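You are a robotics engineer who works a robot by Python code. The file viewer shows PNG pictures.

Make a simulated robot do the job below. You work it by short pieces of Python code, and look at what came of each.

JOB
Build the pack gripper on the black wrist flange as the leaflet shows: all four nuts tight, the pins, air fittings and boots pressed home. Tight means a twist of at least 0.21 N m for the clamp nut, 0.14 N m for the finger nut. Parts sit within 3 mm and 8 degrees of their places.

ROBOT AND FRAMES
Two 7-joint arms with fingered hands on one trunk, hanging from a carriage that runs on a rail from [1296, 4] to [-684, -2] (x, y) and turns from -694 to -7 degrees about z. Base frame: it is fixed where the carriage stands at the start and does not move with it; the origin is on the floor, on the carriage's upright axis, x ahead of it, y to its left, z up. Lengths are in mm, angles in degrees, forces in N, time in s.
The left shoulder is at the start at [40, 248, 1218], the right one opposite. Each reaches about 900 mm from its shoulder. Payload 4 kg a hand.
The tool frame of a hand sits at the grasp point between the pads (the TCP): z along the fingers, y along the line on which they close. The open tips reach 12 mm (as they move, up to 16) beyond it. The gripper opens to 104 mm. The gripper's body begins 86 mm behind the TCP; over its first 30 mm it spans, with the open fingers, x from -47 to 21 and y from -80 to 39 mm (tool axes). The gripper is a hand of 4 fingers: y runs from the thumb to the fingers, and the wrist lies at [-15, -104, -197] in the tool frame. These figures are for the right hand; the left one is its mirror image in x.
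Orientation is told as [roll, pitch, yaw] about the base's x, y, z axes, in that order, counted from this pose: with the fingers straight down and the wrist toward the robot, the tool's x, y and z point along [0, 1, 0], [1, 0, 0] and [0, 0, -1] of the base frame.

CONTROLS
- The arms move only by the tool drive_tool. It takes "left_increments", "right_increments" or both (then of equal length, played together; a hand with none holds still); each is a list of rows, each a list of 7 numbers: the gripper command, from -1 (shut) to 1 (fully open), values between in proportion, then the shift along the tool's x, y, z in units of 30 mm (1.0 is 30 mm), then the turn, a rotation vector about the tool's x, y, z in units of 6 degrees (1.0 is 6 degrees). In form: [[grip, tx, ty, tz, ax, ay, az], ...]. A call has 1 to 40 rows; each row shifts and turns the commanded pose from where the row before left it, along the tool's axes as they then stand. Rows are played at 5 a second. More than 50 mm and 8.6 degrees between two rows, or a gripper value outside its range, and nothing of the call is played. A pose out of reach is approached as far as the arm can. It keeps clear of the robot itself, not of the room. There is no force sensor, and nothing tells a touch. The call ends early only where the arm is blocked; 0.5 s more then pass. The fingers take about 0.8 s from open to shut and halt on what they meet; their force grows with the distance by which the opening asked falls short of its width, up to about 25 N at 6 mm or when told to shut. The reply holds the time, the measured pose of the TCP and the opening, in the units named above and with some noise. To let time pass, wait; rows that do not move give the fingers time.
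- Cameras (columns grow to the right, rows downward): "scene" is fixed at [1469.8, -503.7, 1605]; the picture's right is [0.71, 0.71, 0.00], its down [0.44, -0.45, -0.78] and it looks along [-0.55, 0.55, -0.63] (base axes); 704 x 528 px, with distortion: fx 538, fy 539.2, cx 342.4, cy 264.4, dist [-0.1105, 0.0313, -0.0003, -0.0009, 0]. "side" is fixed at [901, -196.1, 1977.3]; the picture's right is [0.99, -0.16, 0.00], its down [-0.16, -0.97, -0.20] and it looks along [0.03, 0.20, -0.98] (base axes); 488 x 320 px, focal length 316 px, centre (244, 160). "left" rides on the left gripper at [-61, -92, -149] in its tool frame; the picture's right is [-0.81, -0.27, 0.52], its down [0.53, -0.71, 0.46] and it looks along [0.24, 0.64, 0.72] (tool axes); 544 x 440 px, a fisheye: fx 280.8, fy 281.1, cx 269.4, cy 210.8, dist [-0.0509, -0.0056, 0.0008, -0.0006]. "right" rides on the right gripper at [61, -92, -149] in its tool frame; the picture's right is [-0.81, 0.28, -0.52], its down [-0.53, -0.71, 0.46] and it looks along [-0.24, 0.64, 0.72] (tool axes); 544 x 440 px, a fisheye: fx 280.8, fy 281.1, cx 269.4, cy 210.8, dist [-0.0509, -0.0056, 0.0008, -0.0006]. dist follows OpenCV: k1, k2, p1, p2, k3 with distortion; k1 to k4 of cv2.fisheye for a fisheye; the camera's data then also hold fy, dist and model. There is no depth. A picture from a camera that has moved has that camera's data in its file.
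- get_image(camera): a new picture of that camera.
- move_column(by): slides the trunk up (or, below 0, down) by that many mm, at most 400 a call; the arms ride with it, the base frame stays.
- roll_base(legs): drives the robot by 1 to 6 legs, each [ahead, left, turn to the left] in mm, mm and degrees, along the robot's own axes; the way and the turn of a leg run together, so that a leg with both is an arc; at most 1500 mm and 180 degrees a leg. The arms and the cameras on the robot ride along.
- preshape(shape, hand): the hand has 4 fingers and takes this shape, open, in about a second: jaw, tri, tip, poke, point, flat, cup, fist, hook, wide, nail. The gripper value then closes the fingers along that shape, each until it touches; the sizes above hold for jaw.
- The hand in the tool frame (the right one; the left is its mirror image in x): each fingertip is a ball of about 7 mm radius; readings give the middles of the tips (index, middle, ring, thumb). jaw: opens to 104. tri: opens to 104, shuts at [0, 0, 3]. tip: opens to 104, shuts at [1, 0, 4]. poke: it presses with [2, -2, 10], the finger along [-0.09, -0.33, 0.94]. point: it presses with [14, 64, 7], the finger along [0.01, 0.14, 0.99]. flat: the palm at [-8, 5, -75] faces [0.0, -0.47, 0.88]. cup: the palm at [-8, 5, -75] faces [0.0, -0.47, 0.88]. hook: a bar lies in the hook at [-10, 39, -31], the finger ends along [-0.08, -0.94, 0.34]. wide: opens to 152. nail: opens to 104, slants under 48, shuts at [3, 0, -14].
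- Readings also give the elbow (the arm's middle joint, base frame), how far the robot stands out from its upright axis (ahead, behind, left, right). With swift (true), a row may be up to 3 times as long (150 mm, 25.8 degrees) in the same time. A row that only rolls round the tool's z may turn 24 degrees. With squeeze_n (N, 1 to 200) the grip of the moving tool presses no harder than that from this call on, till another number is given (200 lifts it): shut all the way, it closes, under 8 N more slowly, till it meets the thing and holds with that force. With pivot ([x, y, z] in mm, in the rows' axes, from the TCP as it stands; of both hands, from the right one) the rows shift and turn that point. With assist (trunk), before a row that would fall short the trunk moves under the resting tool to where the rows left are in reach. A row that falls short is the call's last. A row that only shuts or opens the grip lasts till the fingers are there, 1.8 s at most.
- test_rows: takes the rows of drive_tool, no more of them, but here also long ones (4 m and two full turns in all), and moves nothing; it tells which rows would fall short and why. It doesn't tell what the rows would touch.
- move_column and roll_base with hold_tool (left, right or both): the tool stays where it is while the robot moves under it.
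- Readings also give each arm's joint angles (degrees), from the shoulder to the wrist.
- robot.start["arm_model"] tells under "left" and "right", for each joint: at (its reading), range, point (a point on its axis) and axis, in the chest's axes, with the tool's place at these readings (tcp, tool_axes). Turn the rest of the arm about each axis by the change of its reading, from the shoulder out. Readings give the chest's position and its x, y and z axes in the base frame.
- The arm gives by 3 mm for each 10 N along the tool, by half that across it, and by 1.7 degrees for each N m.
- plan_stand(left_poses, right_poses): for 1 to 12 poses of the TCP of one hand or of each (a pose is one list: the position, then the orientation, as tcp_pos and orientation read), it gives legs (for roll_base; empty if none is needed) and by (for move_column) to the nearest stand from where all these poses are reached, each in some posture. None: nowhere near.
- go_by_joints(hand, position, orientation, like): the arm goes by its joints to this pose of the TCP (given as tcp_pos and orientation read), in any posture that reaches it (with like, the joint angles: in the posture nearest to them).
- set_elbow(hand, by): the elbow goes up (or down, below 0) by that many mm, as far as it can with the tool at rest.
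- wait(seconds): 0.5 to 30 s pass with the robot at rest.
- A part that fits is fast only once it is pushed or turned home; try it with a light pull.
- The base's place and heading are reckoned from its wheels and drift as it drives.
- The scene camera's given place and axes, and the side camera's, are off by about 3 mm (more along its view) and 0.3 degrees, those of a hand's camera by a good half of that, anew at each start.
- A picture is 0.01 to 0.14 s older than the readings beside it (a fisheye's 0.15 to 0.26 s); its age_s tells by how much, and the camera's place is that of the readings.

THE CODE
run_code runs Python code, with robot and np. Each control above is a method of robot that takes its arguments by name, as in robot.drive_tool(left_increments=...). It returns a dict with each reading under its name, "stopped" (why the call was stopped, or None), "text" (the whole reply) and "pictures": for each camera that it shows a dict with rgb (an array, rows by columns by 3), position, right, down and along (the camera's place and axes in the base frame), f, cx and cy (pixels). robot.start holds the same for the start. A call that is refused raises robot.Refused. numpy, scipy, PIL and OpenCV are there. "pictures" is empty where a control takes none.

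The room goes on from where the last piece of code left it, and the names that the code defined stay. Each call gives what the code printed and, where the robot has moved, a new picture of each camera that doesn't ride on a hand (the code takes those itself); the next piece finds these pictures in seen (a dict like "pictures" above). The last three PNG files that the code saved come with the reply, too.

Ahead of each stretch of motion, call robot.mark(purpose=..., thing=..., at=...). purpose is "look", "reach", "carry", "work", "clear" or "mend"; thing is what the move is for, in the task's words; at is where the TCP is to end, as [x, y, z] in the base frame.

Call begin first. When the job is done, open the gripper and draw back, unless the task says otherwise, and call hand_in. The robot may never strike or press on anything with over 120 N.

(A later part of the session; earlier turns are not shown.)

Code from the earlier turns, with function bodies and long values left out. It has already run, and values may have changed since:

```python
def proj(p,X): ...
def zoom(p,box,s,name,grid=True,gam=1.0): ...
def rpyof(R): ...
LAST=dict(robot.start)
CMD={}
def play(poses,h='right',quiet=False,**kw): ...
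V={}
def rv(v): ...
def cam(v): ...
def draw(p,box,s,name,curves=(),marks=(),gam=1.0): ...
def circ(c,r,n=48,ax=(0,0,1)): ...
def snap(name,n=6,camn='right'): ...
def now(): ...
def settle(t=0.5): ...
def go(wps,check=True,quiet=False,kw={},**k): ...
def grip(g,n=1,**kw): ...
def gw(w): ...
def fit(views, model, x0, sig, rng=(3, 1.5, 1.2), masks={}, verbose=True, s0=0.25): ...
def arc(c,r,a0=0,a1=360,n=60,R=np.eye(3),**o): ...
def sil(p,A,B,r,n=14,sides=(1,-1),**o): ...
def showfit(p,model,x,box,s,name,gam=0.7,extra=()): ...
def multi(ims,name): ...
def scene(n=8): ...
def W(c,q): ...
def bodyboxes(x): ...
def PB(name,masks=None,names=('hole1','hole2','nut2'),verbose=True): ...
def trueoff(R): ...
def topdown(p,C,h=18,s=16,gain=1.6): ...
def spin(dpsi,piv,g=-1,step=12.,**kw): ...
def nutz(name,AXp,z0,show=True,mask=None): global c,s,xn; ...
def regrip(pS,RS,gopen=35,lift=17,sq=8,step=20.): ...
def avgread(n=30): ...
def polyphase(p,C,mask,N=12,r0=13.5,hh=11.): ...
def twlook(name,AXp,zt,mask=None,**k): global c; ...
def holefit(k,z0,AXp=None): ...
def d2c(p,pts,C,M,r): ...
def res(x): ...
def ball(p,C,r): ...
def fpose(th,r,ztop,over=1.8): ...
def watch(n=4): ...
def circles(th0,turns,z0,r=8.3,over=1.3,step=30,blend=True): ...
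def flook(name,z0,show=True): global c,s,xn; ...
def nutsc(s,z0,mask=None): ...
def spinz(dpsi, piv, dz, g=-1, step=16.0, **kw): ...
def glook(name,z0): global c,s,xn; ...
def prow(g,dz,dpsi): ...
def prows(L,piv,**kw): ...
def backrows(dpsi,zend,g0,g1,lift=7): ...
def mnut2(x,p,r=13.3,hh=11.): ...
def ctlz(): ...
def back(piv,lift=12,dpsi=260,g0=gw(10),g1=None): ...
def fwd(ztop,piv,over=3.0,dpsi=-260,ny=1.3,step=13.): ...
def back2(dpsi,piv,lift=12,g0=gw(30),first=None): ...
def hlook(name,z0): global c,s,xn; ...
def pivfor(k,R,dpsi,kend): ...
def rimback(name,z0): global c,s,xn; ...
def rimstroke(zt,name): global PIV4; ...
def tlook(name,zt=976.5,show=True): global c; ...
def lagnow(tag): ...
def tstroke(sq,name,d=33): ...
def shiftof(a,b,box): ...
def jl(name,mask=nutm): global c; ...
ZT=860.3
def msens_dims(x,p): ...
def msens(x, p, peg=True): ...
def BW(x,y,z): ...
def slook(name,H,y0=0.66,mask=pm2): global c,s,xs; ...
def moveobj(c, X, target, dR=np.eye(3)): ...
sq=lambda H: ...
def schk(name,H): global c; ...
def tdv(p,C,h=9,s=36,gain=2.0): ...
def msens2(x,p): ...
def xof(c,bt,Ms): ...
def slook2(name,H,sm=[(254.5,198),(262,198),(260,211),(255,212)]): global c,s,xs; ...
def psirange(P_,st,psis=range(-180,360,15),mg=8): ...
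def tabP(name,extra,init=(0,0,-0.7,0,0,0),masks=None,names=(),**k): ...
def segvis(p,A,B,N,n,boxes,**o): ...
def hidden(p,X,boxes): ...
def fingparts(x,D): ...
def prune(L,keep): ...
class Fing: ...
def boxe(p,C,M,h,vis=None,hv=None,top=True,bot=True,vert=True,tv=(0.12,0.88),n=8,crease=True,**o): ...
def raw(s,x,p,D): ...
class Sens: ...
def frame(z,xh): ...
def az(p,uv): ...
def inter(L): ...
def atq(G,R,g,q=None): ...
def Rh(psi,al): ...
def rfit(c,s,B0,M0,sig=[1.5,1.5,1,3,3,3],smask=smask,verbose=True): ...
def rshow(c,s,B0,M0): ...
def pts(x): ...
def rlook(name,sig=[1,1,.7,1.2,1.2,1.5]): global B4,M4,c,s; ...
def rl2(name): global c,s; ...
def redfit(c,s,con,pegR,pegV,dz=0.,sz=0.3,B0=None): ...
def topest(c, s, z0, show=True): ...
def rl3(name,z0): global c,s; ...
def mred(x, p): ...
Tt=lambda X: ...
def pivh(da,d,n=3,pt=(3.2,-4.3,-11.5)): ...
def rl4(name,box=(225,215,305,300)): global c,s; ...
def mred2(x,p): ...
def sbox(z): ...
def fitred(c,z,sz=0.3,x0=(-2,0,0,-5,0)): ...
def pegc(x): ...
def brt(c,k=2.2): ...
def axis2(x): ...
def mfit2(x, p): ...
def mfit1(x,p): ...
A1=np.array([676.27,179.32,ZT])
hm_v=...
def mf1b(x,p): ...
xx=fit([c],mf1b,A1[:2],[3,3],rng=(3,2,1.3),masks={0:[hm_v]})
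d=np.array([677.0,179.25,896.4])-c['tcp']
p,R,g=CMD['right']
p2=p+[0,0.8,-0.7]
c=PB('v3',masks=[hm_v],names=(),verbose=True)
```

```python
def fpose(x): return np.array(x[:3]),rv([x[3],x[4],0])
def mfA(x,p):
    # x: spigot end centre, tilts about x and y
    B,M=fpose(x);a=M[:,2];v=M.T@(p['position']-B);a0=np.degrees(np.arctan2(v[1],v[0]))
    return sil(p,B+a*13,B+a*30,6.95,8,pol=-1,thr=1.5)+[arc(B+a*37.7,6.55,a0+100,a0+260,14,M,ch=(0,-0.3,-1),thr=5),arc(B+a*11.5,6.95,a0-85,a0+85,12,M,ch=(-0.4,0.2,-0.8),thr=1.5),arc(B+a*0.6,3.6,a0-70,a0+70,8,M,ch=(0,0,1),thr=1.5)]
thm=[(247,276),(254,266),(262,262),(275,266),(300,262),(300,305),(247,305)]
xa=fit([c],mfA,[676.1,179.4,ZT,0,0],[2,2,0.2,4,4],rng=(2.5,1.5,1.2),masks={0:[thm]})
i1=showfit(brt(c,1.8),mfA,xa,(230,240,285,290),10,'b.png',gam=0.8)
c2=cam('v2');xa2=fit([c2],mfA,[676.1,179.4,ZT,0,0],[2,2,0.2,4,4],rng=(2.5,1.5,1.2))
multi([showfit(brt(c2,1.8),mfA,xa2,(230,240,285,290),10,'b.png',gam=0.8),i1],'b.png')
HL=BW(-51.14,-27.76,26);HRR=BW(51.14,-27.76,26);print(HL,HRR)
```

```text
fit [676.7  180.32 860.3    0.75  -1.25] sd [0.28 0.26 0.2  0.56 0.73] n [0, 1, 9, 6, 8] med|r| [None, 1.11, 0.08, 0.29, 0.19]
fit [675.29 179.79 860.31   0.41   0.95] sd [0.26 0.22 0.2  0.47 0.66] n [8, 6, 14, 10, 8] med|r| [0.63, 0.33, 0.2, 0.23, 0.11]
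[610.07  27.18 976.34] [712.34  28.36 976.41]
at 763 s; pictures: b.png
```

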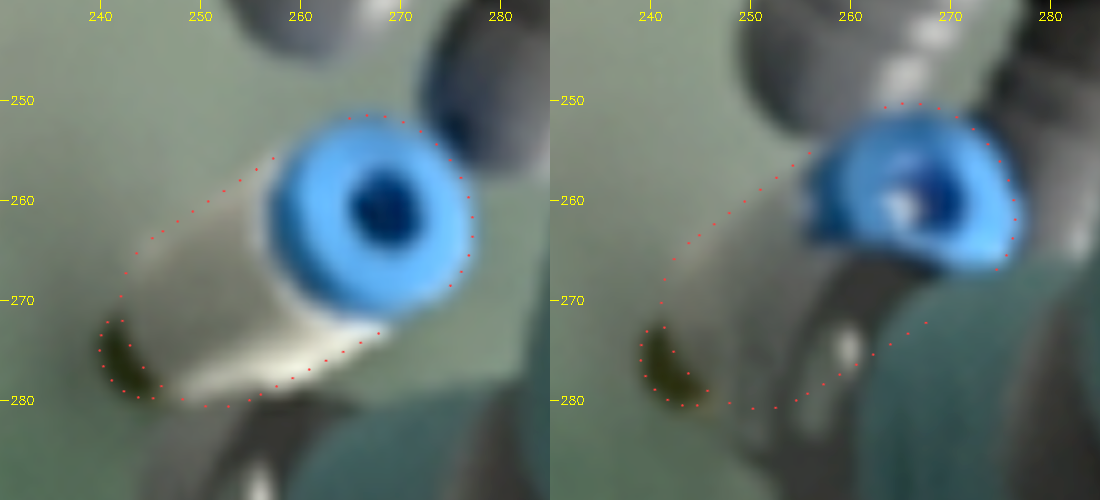

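```python
xa_t=xa-xa2+np.r_[676.1,179.4,ZT,0,0]
B,M=fpose(xa_t);ft=c['R'].T@(B-c['tcp']);fM=c['R'].T@M;print(ft,fM[:,2])
robot.mark(purpose='carry',thing='air fitting',at=[610,27,1001])
p,R,g=CMD['right'];R2=Rh(135,0);a_=R2@fM[:,2];dR=rv(np.degrees(np.cross(a_,[0,0,1])));R2=dR@R2;print(rpyof(R2))
T=HL+[0,0,16]-R2@ft
go([(p+[0,0,15],R,g)],v=8,quiet=True)
go([(p+[0,0,120],R,g),(np.array([660,140,1078.]),Rh(160,0),g),(np.array([T[0],T[1]+3,1078.]),R2,g),(T,R2,g)],v=30,w=6)
settle(0.8);snap('v4',8)
hm_t=[(247,262),(247,240),(262,205),(290,165),(340,135),(544,170),(544,440),(440,440),(300,330),(247,300),(236,285),(236,262)]
c=PB('v4',masks=[hm_t],names=(),verbose=True);print(W(c,ft)-HL,LAST['right_fingertips'])
Mw=c['R']@fM;xp=np.r_[W(c,ft),-np.degrees(Mw[1,2]),np.degrees(Mw[0,2])]
showfit(c,mfA,xp,(205,225,300,310),9,'b.png',gam=0.7,extra=[(circ(HL,4.1,24),(0,255,255))]);
```

```text
[-0.45 -0.27 35.83] [ 0.02  0.03 -1.  ]
[  1.04  -1.86 134.98]
t 767.5 tcp [ 608.35   25.12 1029.62] rpy [  1.42  -1.34 135.17] err [-2.49 -1.56  1.45] [-0.63 -0.11  0.2 ] w 8.8 q [-5.5, 22.9, -101.7, 115.1, -10.6, -55.4, 3.1] Lelb [775.8, 368.1, 1288.7] chest z 1541.1
  tips [[7.6, 10.6, 2.9], [-7.0, 10.0, 3.6], [-24.8, -4.0, -66.8], [1.6, -9.3, 2.4]]
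v4 dv [-1.27  0.37 -0.    0.    0.09  0.02] sd [0.1  0.16 0.22] edges 309 0.14 pts {} tcp [ 607.02   25.47 1029.61] rpy [  1.49  -1.4  135.21]
[-3.82 -1.63 17.44] [[7.6, 10.6, 2.9], [-7.0, 10.0, 3.6], [-24.8, -4.0, -66.8], [1.6, -9.3, 2.4]]
at 768 s; pictures: scene, side, b.png
```

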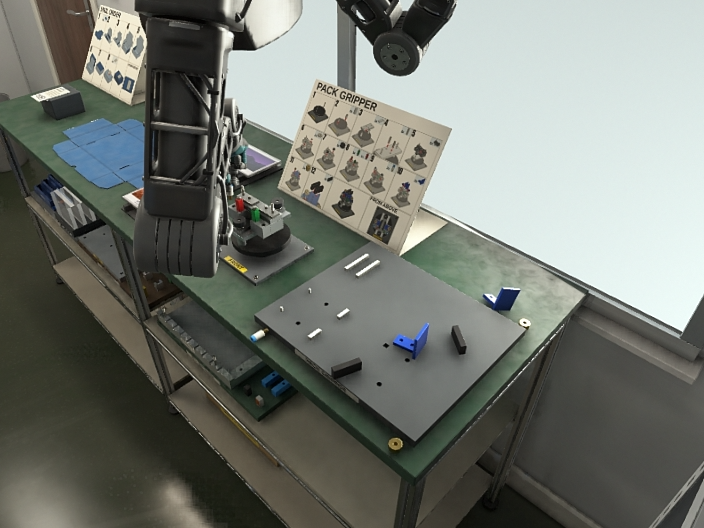

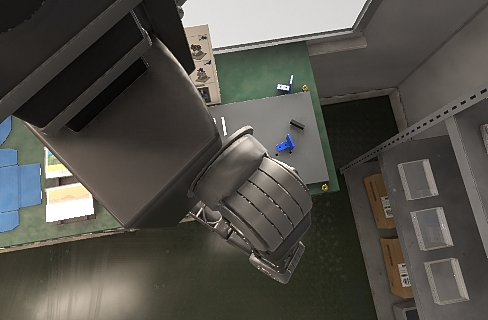

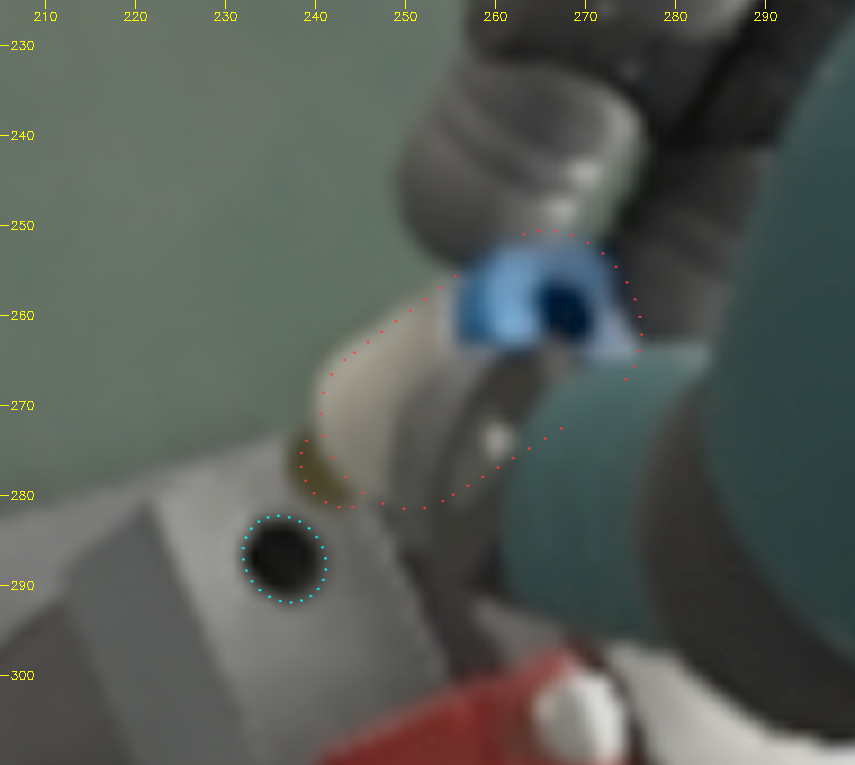

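```python
def mfB(x,p):
    B,M=fpose(x);a=M[:,2];v=M.T@(p['position']-B);a0=np.degrees(np.arctan2(v[1],v[0]))
    return sil(p,B+a*13,B+a*27,6.95,8,pol=0,thr=1.5)+[arc(B+a*11.5,6.95,a0-85,a0+85,14,M,pol=0,thr=1.5),arc(B+a*0.6,3.6,a0-70,a0+70,8,M,ch=(0,0,1),thr=1.5),arc(B+a*37.7,2.1,0,360,14,M,pol=1,thr=3),arc(B+a*32.0,6.6,a0-85,a0+10,8,M,ch=(1,0,-0.5),thr=3)]
thm=[(246,281),(248,268),(254,263),(275,263.5),(300,262),(300,305),(247,305)]
def fitA(c,xp,sz=0.2,m=thm): return fit([c],mfB,xp,[2,2,sz,4,4],rng=(2.5,1.5,1.2),masks={0:[m]})
xb2=fitA(c2,[676.1,179.4,ZT,0,0]);xb3=fitA(cam('v3'),[677,179.4,ZT,0,-1]);xb=fitA(c,xp)
print('now',xb[:3]-HL,xb[3:],'pred',xp[:3]-HL,xp[3:])
multi([showfit(brt(c2,1.6),mfB,xb2,(232,242,282,290),8,'b.png',gam=0.8),showfit(brt(cam('v3'),1.6),mfB,xb3,(232,242,282,290),8,'b.png',gam=0.8),showfit(c,mfB,xb,(232,242,282,290),8,'b.png',gam=0.7)],'b.png')
```

```text
fit [675.48 179.77 860.3   -0.57  -0.06] sd [0.26 0.24 0.2  0.5  0.6 ] n [0, 2, 6, 8, 8, 5] med|r| [None, 0.41, 0.16, 0.09, 0.36, 0.17]
fit [676.96 180.38 860.3   -0.36  -1.54] sd [0.25 0.23 0.2  0.46 0.53] n [0, 7, 4, 8, 14, 5] med|r| [None, 0.14, 0.15, 0.1, 0.28, 0.33]
fit [605.66  24.15 993.78  -3.67   1.15] sd [0.24 0.23 0.2  0.5  0.5 ] n [0, 8, 10, 8, 10, 5] med|r| [None, 0.42, 0.14, 0.16, 0.19, 0.17]
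now [-4.41 -3.02 17.44] [-3.67  1.15] pred [-3.82 -1.63 17.44] [-0.64 -0.01]
at 768 s; pictures: b.png
```

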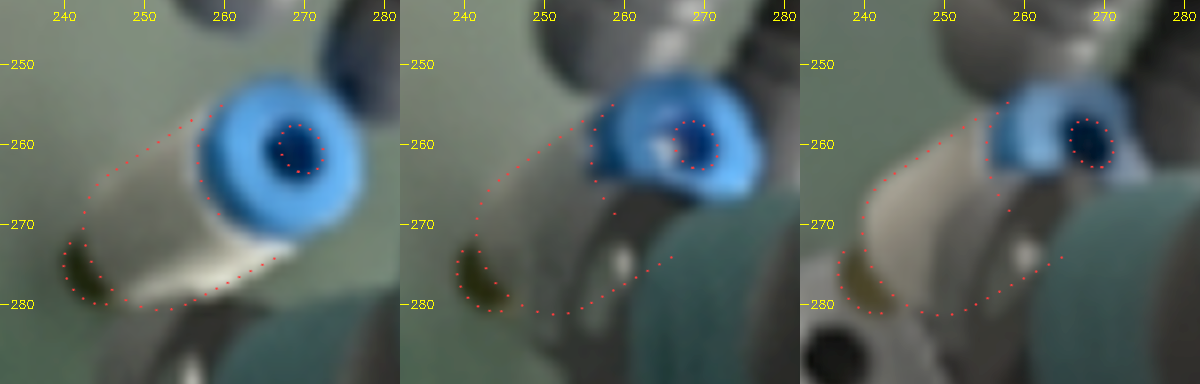

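```python
B,M=fpose(xb);print('top in tool',c['R'].T@(B+M[:,2]*37.7-c['tcp']))
xc=xb.copy();xc[3]+=0.5;B,M=fpose(xc);ft=c['R'].T@(B-c['tcp']);fM=c['R'].T@M
def aimA(c,target,upright=True):
    a_=c['R']@fM[:,2];dR=rv(np.degrees(np.cross(a_,[0,0,1]))) if upright else np.eye(3)
    pt,Rt=moveobj(c,W(c,ft),target,dR);p,R,g=CMD['right']
    return p+(pt-c['tcp']),dR@R,g
def lookA(n,sz=0.2,m=thm):
    global c,xb
    snap(n,8);c=PB(n,masks=[hm_t],names=(),verbose=False);Mw=c['R']@fM;xp=np.r_[W(c,ft),-np.degrees(Mw[1,2])-0.5,np.degrees(Mw[0,2])]
    xb=fitA(c,xp,sz,m);print('now',xb[:3]-HH,xb[3:]+[0.5,0],'pred',xp[:3]-HH,xp[3:]+[0.5,0],'read-ctl',now()[0]-ctlz(),LAST['right_fingertips'],LAST['right_grip_width'])
    multi([zoom(c,(225,235,285,295),10,'b.png',gam=0.7),showfit(c,mfB,xb,(225,235,285,295),10,'b.png',gam=0.7,extra=[(circ(HH,4.1,24),(0,255,255)),(circ(HH,6.95,32),(0,255,0))])],'b.png')
HH=HL
t=aimA(c,HL+[0,0,4]);p,R,g=CMD['right']
go([(np.r_[t[0][:2],p[2]-5],t[1],g),t],v=6,w=2,quiet=True);settle(0.8);lookA('v5')
```

```text
top in tool [-0.31  1.25 -1.76]
fit [609.5   27.47 980.25   0.17   0.16] sd [0.24 0.34 0.2  0.67 0.53] n [0, 8, 10, 3, 14, 5] med|r| [None, 0.16, 0.13, 0.28, 0.36, 0.12]
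now [-0.57  0.3   3.9 ] [0.67 0.16] pred [-0.51 -0.08  3.89] [0.11 0.14] read-ctl [ 0.54 -0.12  0.58] [[7.6, 10.6, 2.9], [-9.0, 10.4, 3.5], [-24.8, -4.0, -66.8], [1.6, -9.3, 2.4]] 8.8
at 770 s; pictures: scene, side, b.png
```

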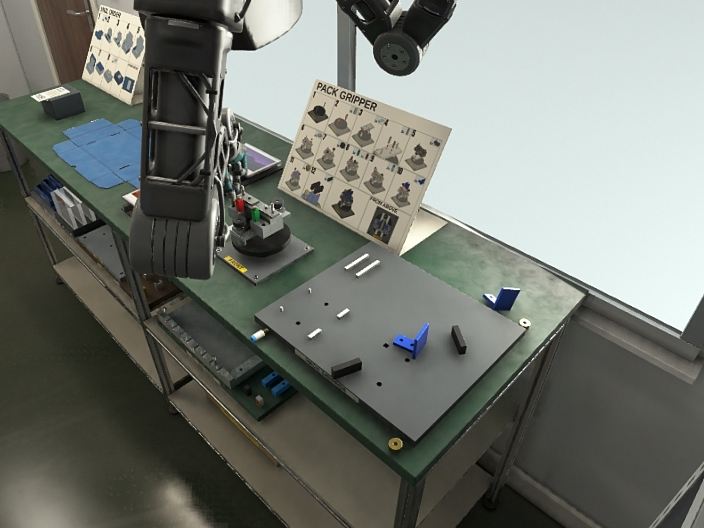

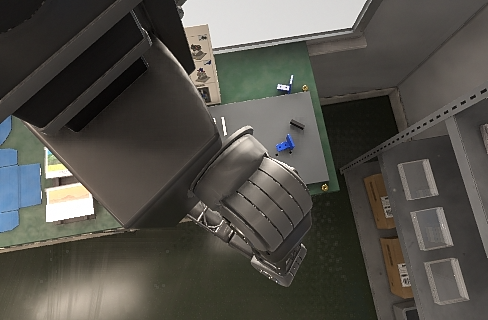

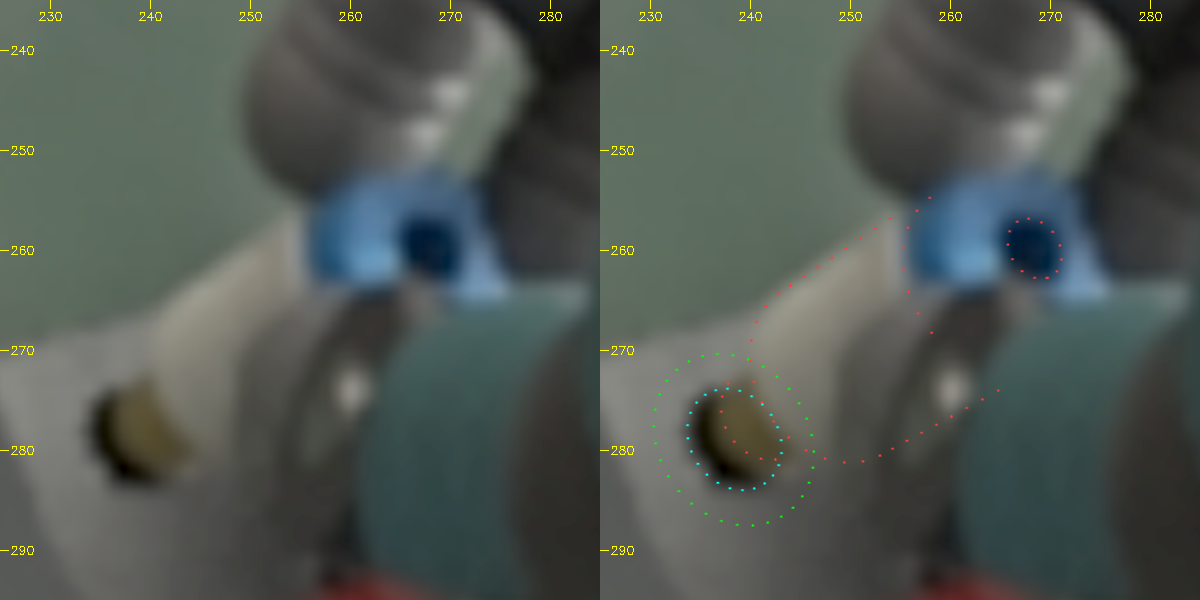

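```python
p,R,g=CMD['right']
play([(p+[0.6,0,-1.2],R,g),(p+[0.7,0,-2.4],R,g),(p+[0.7,0,-3.6],R,g)],quiet=True);settle(0.8);lookA('v6')
```

```text
fit [611.07  24.78 976.75  -5.03  -1.69] sd [0.24 0.24 0.2  0.55 0.58] n [0, 8, 11, 8, 10, 6] med|r| [None, 0.12, 0.26, 0.18, 0.6, 0.48]
now [ 1.   -2.39  0.41] [-4.53 -1.69] pred [1.08 0.01 0.42] [0.08 0.16] read-ctl [-0.96 -1.4   0.51] [[9.2, 10.6, 2.9], [-9.9, 8.3, 3.3], [-24.8, -4.0, -66.8], [1.5, -6.8, 2.2]] 8.1
at 772 s; pictures: scene, side, b.png
```

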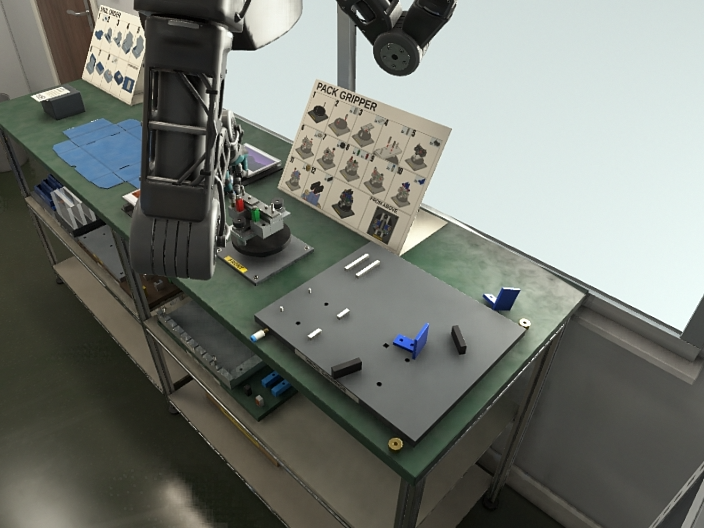

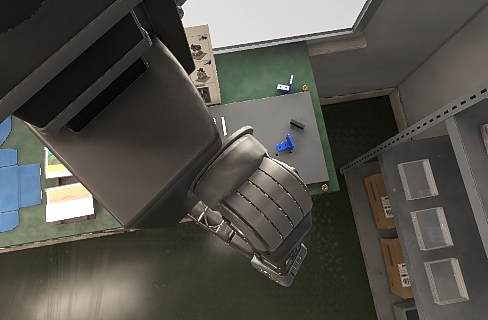

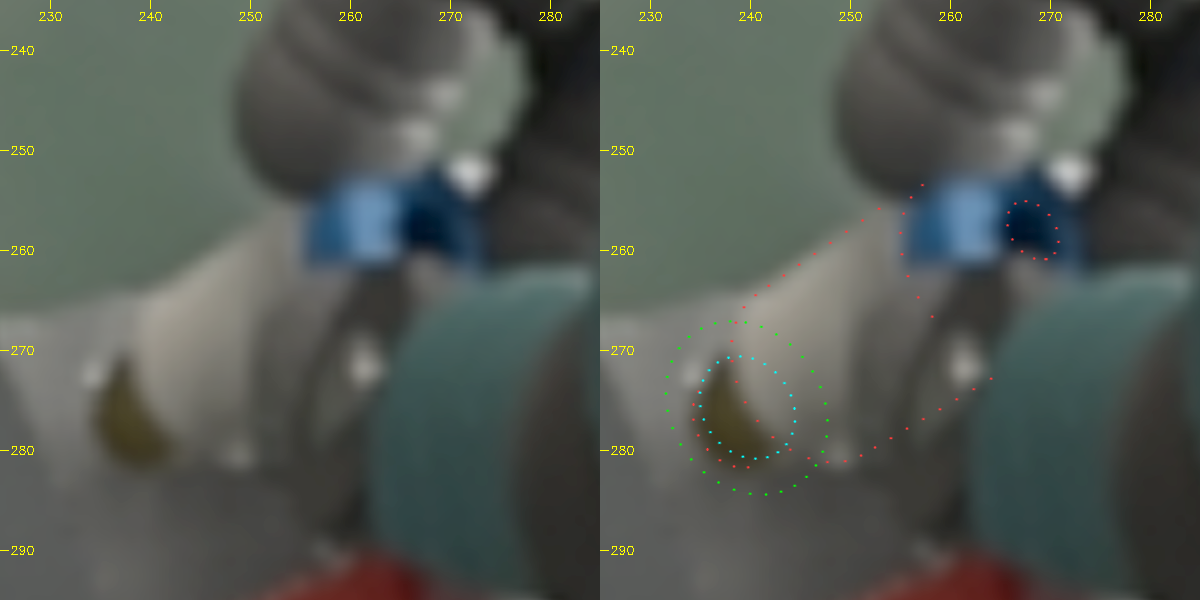

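```python
def setA(xb):
    global ft,fM
    xc=xb.copy();xc[3]+=0.5;B,M=fpose(xc);ft=c['R'].T@(B-c['tcp']);fM=c['R'].T@M
setA(xb);t=aimA(c,HL+[0,0.2,0.9]);p,R,g=CMD['right']
go([t],v=2.5,w=2.5,quiet=True,check=False);settle(0.6);lookA('v7')
```

```text
fit [610.14  25.28 976.75  -3.69  -0.27] sd [0.32 0.46 0.2  0.96 0.93] n [0, 7, 9, 3, 2, 5] med|r| [None, 0.16, 0.83, 0.1, 0.6, 0.23]
now [ 0.07 -1.9   0.41] [-3.19 -0.27] pred [ 0.04 -0.21  0.41] [ 0.01 -0.34] read-ctl [-0.11  0.12  1.39] [[8.4, 10.2, 2.8], [-9.3, 6.5, 1.9], [-24.8, -4.0, -66.8], [1.0, -5.0, 1.4]] 7.5
at 774 s; pictures: scene, side, b.png
```

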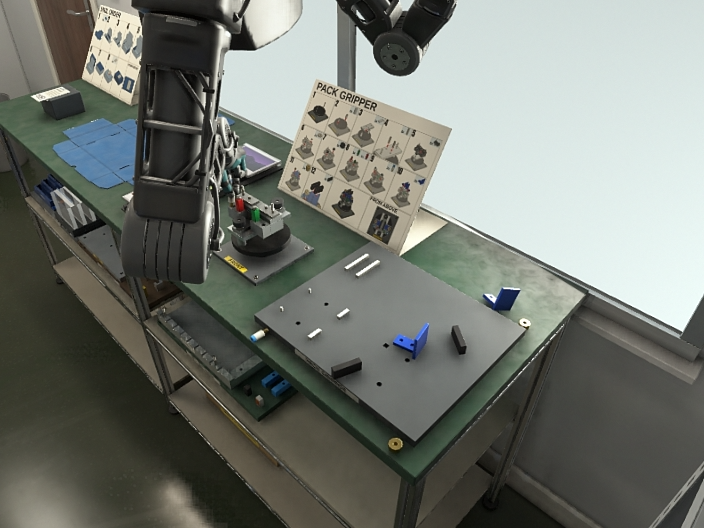

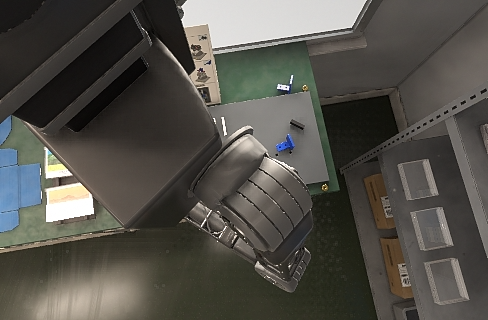

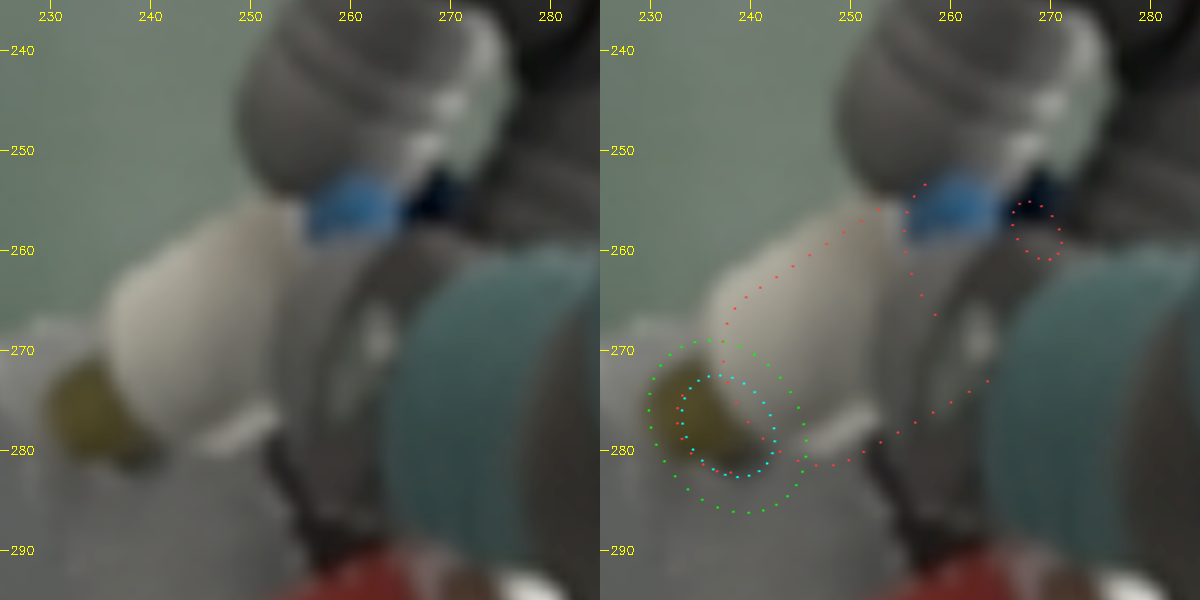

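```python
thm2=[(251,281),(252,266),(256,259),(275,259),(300,258),(300,305),(251,305)]
def mfC(x,p):
    B,M=fpose(x);a=M[:,2];v=M.T@(p['position']-B);a0=np.degrees(np.arctan2(v[1],v[0]))
    return sil(p,B+a*13,B+a*27,6.95,8,pol=-1,thr=1.5)+[arc(B+a*11.5,6.95,a0-85,a0+85,14,M,pol=-1,thr=1.5),arc(B+a*0.6,3.6,a0-80,a0+80,8,M,ch=(0,0,1),thr=1.5),arc(B+a*32.0,6.6,a0-70,a0-10,6,M,ch=(1,0,-0.5),thr=3)]
xb=fit([c],mfC,np.r_[HL+[-2.3,-3.5,0.3],-7,2],[2,2,0.2,4,4],rng=(3,2,1.5,1.2),masks={0:[thm2]})
B,M=fpose(xb);Tt=lambda X:c['R'].T@(X-c['tcp'])
print(B-HL,xb[3:],'top',B+M[:,2]*37.7-HL,'top in tool',Tt(B+M[:,2]*37.7),'axis in tool',c['R'].T@M[:,2],rpyof(c['R']))
print([W(c,t)-HL for t in LAST['right_fingertips']])
multi([zoom(c,(220,230,290,300),8,'b.png',gam=0.7),showfit(c,mfC,xb,(220,230,290,300),8,'b.png',gam=0.7,extra=[(circ(HH,4.1,24),(0,255,255)),(arc(B+M[:,2]*37.7,6.55,0,360,30,M)[0],(0,255,0))],)],'b.png')
draw(c,(170,170,370,370),5,'c.png',[],marks=[W(c,t) for t in LAST['right_fingertips']],gam=0.7);
s=scene(20);draw(s,(205,175,265,230),14,'a.png',[circ(HH,4.1,24)],gam=0.7);
```

```text
fit [608.82  22.73 976.65  -9.35  -0.3 ] sd [0.26 0.28 0.2  0.88 1.06] n [2, 7, 14, 8, 3] med|r| [0.52, 0.71, 0.13, 0.15, 0.14]
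[-1.25 -4.45  0.31] [-9.35 -0.3 ] top [-1.44  1.68 37.5 ] top in tool [-0.02  4.5  -0.67] axis in tool [-0.18  0.24 -0.95] [ -3.8   -7.14 135.58]
[array([-11.56,   0.15,  34.22]), array([ 3.57,  9.97, 35.82]), array([ 24.82,   4.42, 103.55]), array([ 4.49, -5.36, 34.21])]
at 774 s; pictures: b.png, c.png, a.png
```

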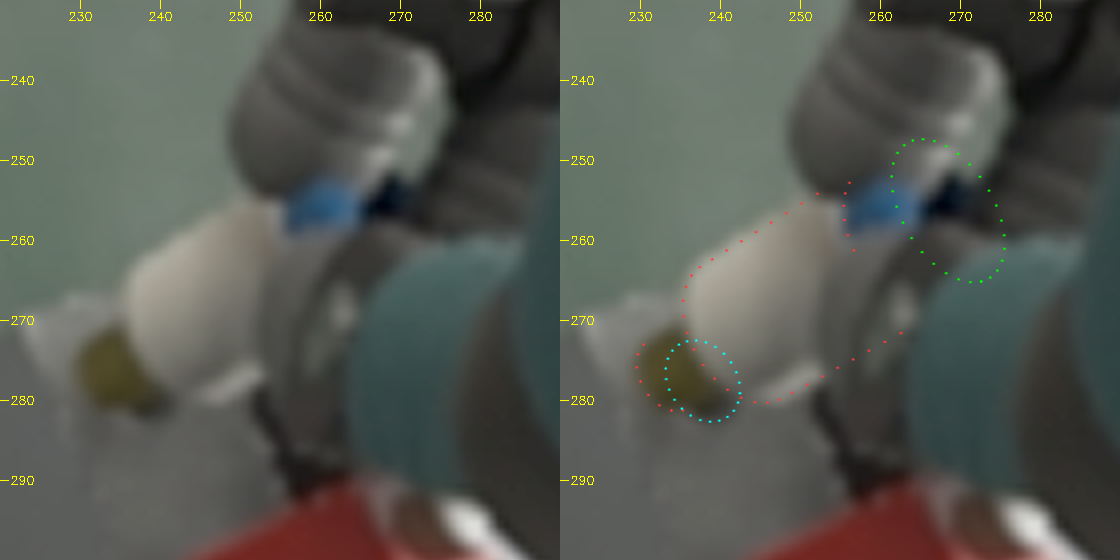

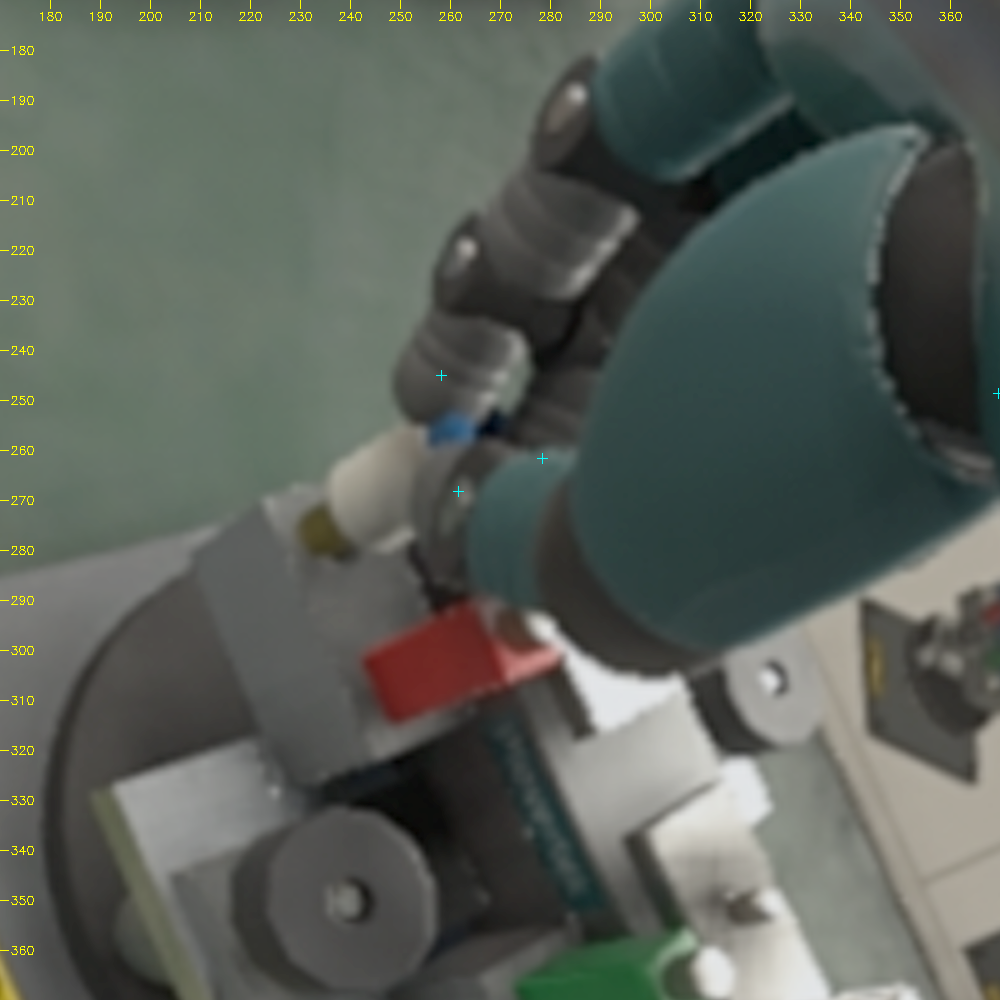

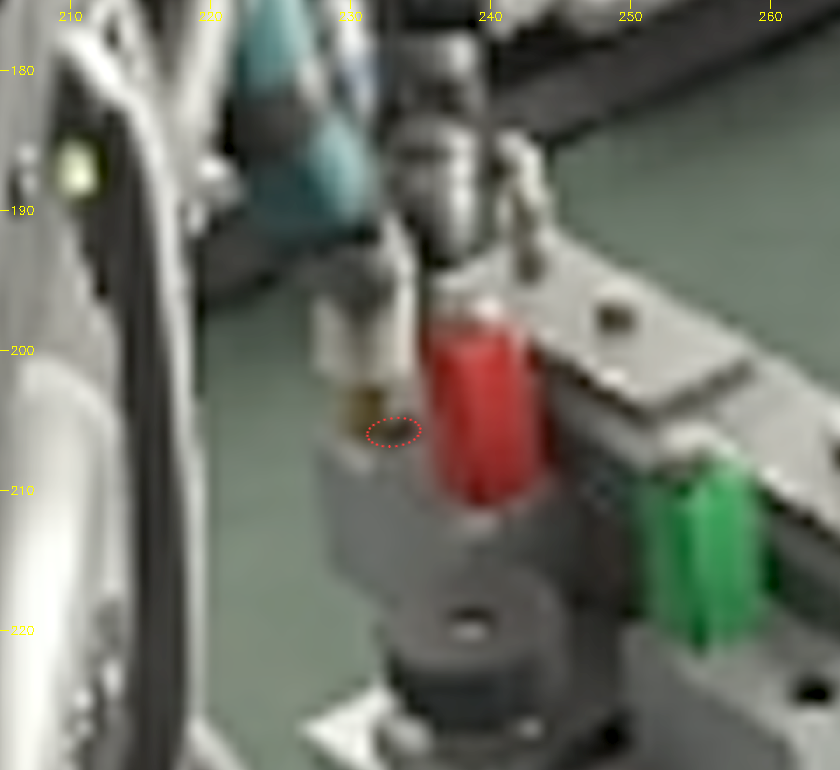

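```python
s=scene(60)
def wire(B,M):
    return [arc(B+M[:,2]*h,r,0,360,20,M)[0] for h,r in((0,3.5),(11.5,6.95),(32,6.95),(37.7,6.55))]
d_=(B-c['position']);d_/=-d_[2]
multi([zoom(s,(222,186,240,212),20,'a.png',gam=0.8)]+[draw(s,(222,186,240,212),20,'a.png',wire(B+d_*k,M),gam=0.8) for k in (0,-2)],'a.png')
multi([zoom(V[n],(228,232,290,290),5,'b.png',gam=0.6) for n in ('v3','v4','v6','v7')],'b.png')
```

```text
at 774 s; pictures: a.png, b.png
```

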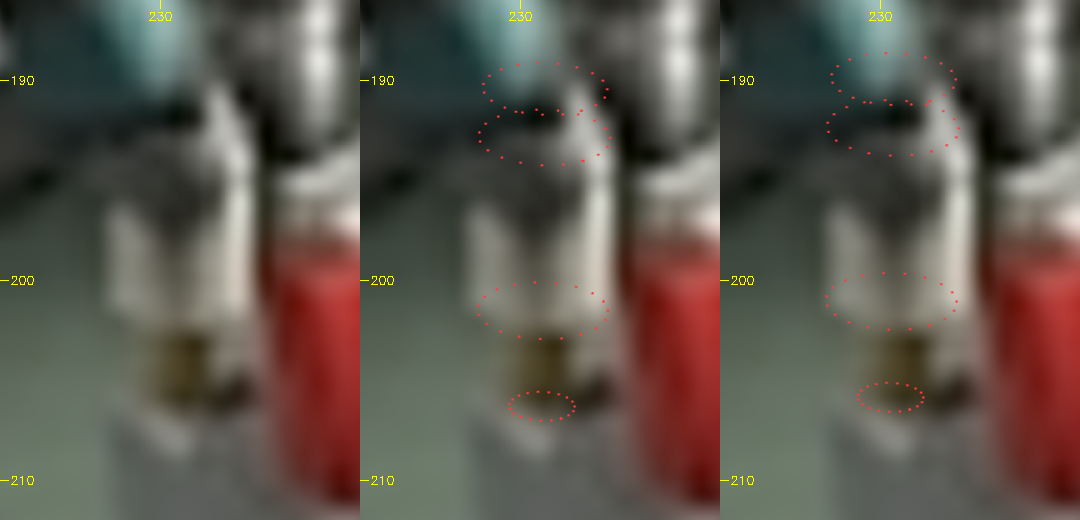

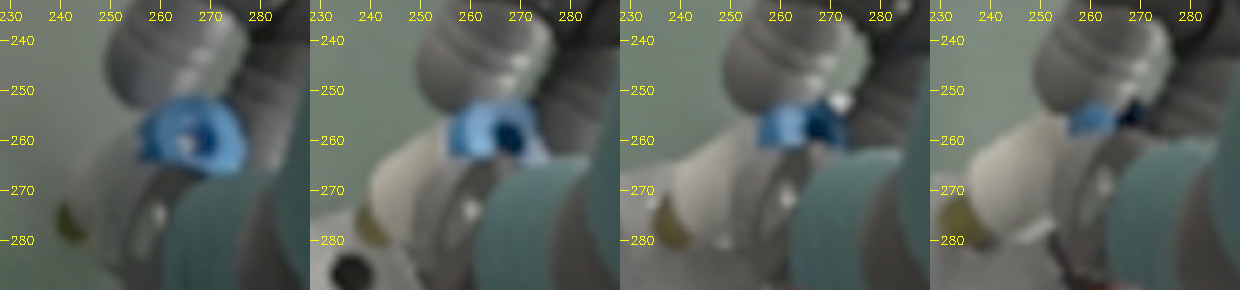

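```python
robot.mark(purpose='mend',thing='air fitting',at=[609,23,1007])
grip(gw(11),2,squeeze_n=4);settle(0.6)
def lookC(n,x0,m=thm2,sz=0.2):
    global c,xb,B,M,s
    snap(n,8);c=PB(n,masks=[hm_t],names=(),verbose=False);s=scene(20)
    xb=fit([c],mfC,x0,[2,2,sz,4,4],rng=(3,2,1.5,1.2),masks={0:[m]},verbose=False);B,M=fpose(xb);Tt=lambda X:c['R'].T@(X-c['tcp'])
    print('foot',B-HH,xb[3:],'top',B+M[:,2]*37.7-HH,'top in tool',Tt(B+M[:,2]*37.7),'rpy',rpyof(c['R']),'read-ctl',now()[0]-ctlz(),LAST['right_fingertips'],LAST['right_grip_width'])
    u=proj(s,HH)[0].astype(int)
    multi([zoom(c,(220,228,290,298),6,'b.png',gam=0.7),showfit(c,mfC,xb,(220,228,290,298),6,'b.png',gam=0.7,extra=[(circ(HH,4.1,24),(0,255,255)),(arc(B+M[:,2]*37.7,6.55,0,360,30,M)[0],(0,255,0))]),draw(s,(u[0]-10,u[1]-20,u[0]+10,u[1]+6),16,'b.png',wire(B,M),gam=0.8)],'b.png')
lookC('v8',xb,m=[(246,281),(248,272),(256,268),(275,268),(300,268),(300,305),(246,305)])
```

```text
foot [-2.23 -3.89  0.32] [-10.08  -1.24] top [-3.05  2.7  37.43] top in tool [ 0.54  6.11 -0.21] rpy [ -3.78  -7.12 135.54] read-ctl [-0.25  0.24  1.32] [[8.6, 11.9, 4.7], [-8.5, 8.6, 1.7], [-24.8, -4.0, -66.8], [-0.2, -6.5, 1.2]] 10.5
at 775 s; pictures: scene, side, b.png
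```

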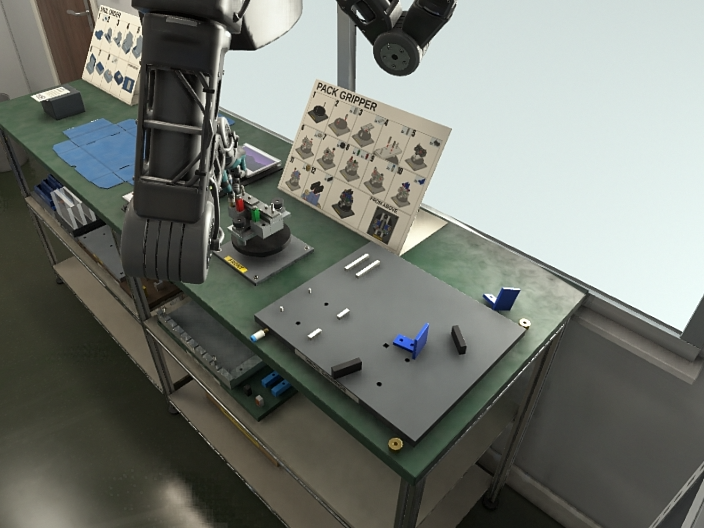

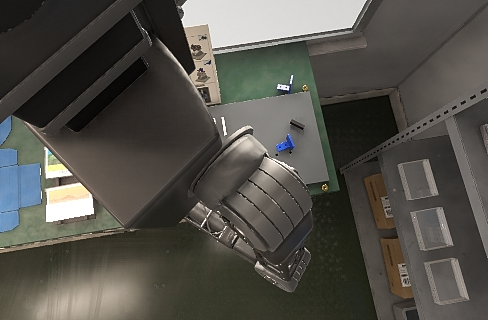

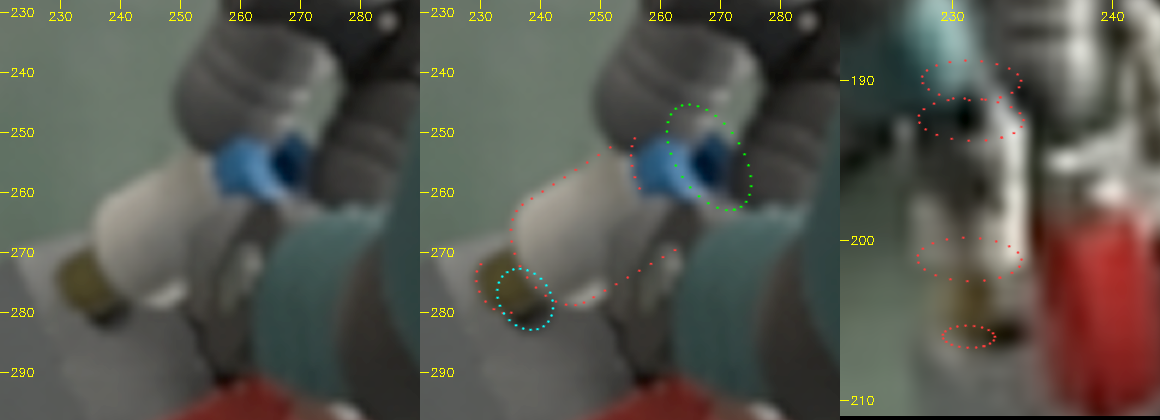

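```python
p,R,g=CMD['right']
go([(p+[1.0,-6.6,0],R,g)],v=1.7,quiet=True,check=False);settle(0.6)
lookC('v9',np.r_[HL+[-2.2,-3.9,0.1],-1,0],m=[(246,284),(248,272),(256,264),(275,264),(300,264),(300,305),(246,305)])
```

```text
foot [-3.31 -5.38  0.1 ] [-1.34  1.65] top [-2.22 -4.5  37.77] top in tool [ 1.26  5.66 -0.32] rpy [ -3.86  -7.18 135.55] read-ctl [ 0.74 -0.19  1.51] [[9.2, 11.0, 2.9], [-8.5, 8.6, 1.7], [-24.8, -4.0, -66.8], [-0.1, -7.0, 0.3]] 11.5
at 777 s; pictures: scene, side, b.png
```

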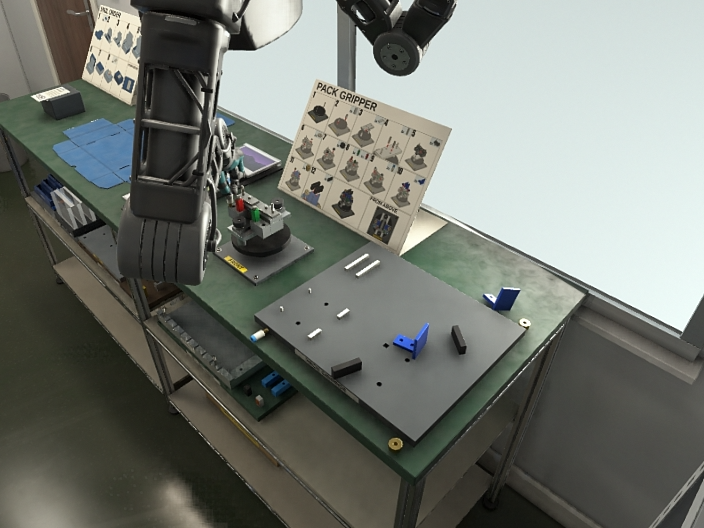

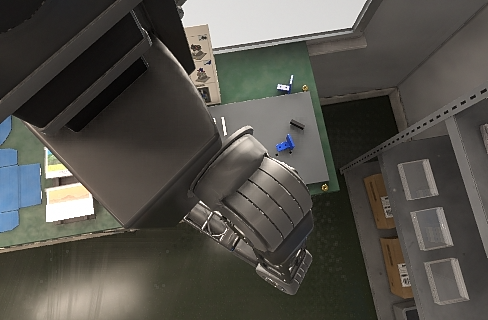

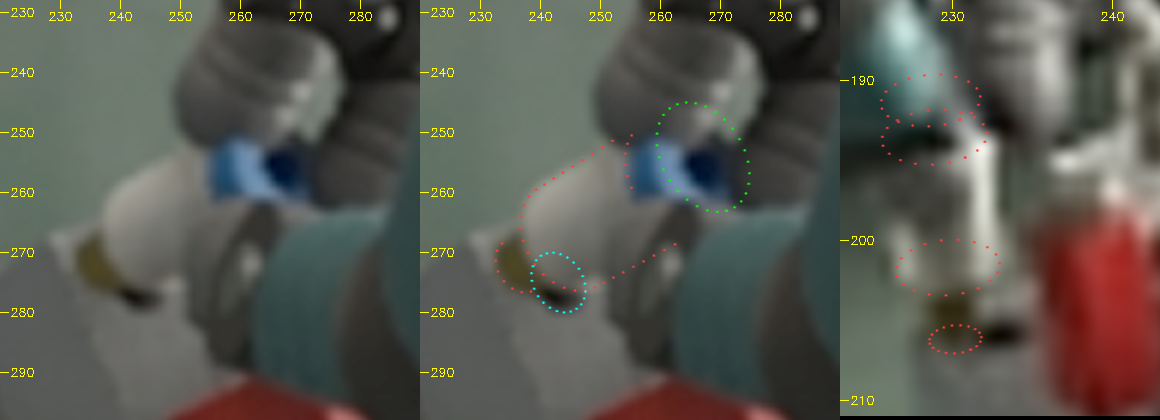

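```python
p,R,g=CMD['right']
play([(p,R,gw(16)),(p+[-1,1,0],R,gw(23)),(p+[-2.5,2.5,0],R,gw(29))],quiet=True,squeeze_n=200);settle(0.7)
thm3=[(243,300),(246,284),(256,279),(275,279),(300,276),(300,305)]
lookC('v10',np.r_[HL+[-3.3,-5.4,0],0,0],m=thm3)
xb=fitA(c,xb,0.1,thm3);print(xb[:3]-HL)
```

```text
foot [-4.58 -4.92  0.03] [-0.9   0.46] top [-4.28 -4.32 37.72] top in tool [ 2.7   3.91 -0.98] rpy [ -3.84  -7.17 135.56] read-ctl [ 0.71 -0.75 -0.05] [[8.6, 20.7, 3.9], [-9.2, 22.0, 4.3], [-25.1, -6.9, -55.1], [0.3, -22.5, 2.9]] 29.3
fit [605.35  22.37 976.37  -0.42   0.85] sd [0.22 0.23 0.1  0.56 0.53] n [8, 8, 14, 8, 11, 8] med|r| [0.27, 0.91, 0.19, 0.13, 0.44, 0.21]
[-4.72 -4.81  0.03]
at 779 s; pictures: scene, side, b.png
```

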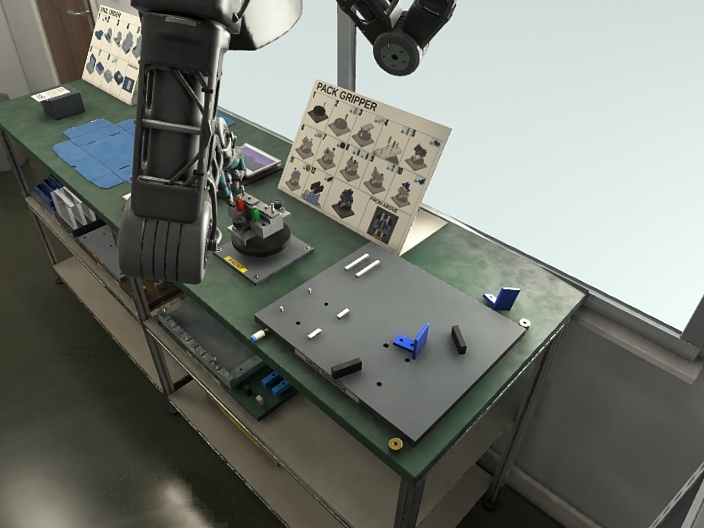

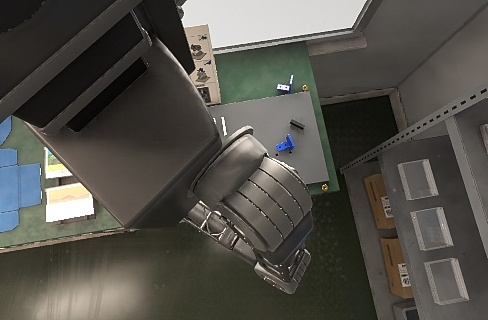

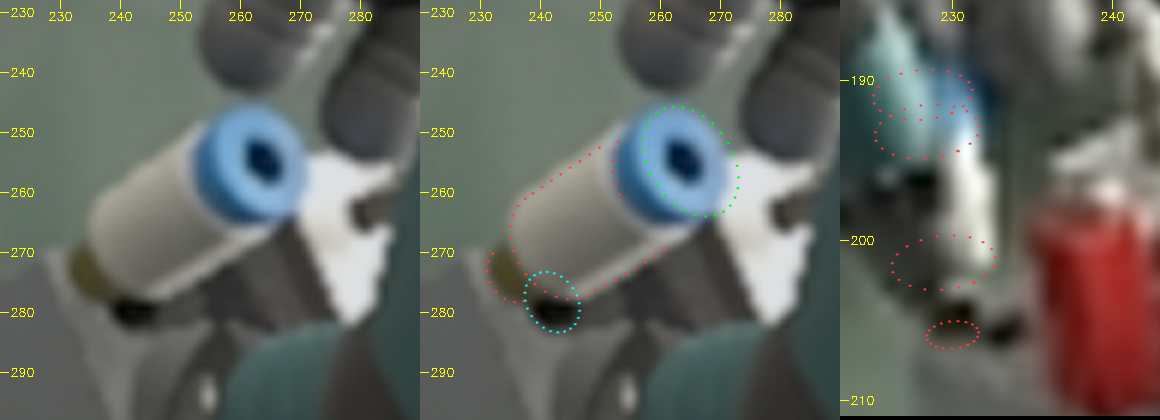

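```python
robot.mark(purpose='reach',thing='air fitting',at=[606,22,1004])
FB=HL+[-4.5,-4.6,0];Rv=Rh(135,0);p,R,g=CMD['right']
T=FB+[0,0,24.5]-Rv@np.array([-0.2,1.0,3.2]);dR=Rv@c['R'].T
pt=p+(T-c['tcp'])
go([(np.r_[pt[:2],p[2]-3],dR@R,gw(29)),(pt,dR@R,gw(25))],v=4,w=3,quiet=True,check=False);settle(0.8)
snap('v11',8);c=PB('v11',masks=[hm_t],names=(),verbose=False)
thm3=[(243,300),(246,284),(256,279),(275,279),(300,276),(300,305)]
xb=fitA(c,np.r_[FB,-0.5,0],0.1,thm3);B,M=fpose(xb);print(B-HL,xb[3:],c['R'].T@(B+M[:,2]*24.5-c['tcp']),rpyof(c['R']),LAST['right_fingertips'])
showfit(c,mfB,xb,(220,220,300,300),9,'b.png',gam=0.7,extra=[(circ(HH,4.1,24),(0,255,255))]);
```

```text
fit [605.03  22.25 976.35  -0.81   1.13] sd [0.21 0.21 0.1  0.49 0.51] n [8, 8, 13, 8, 9, 8] med|r| [0.6, 0.58, 0.18, 0.16, 0.37, 0.16]
[-5.04 -4.92  0.  ] [-0.81  1.13] [-0.63  0.68  3.06] [  0.01  -0.2  134.97] [[9.3, 19.8, 4.0], [-8.6, 20.9, 4.4], [-25.0, -7.2, -56.0], [0.2, -20.4, 3.0]]
at 782 s; pictures: scene, side, b.png
```

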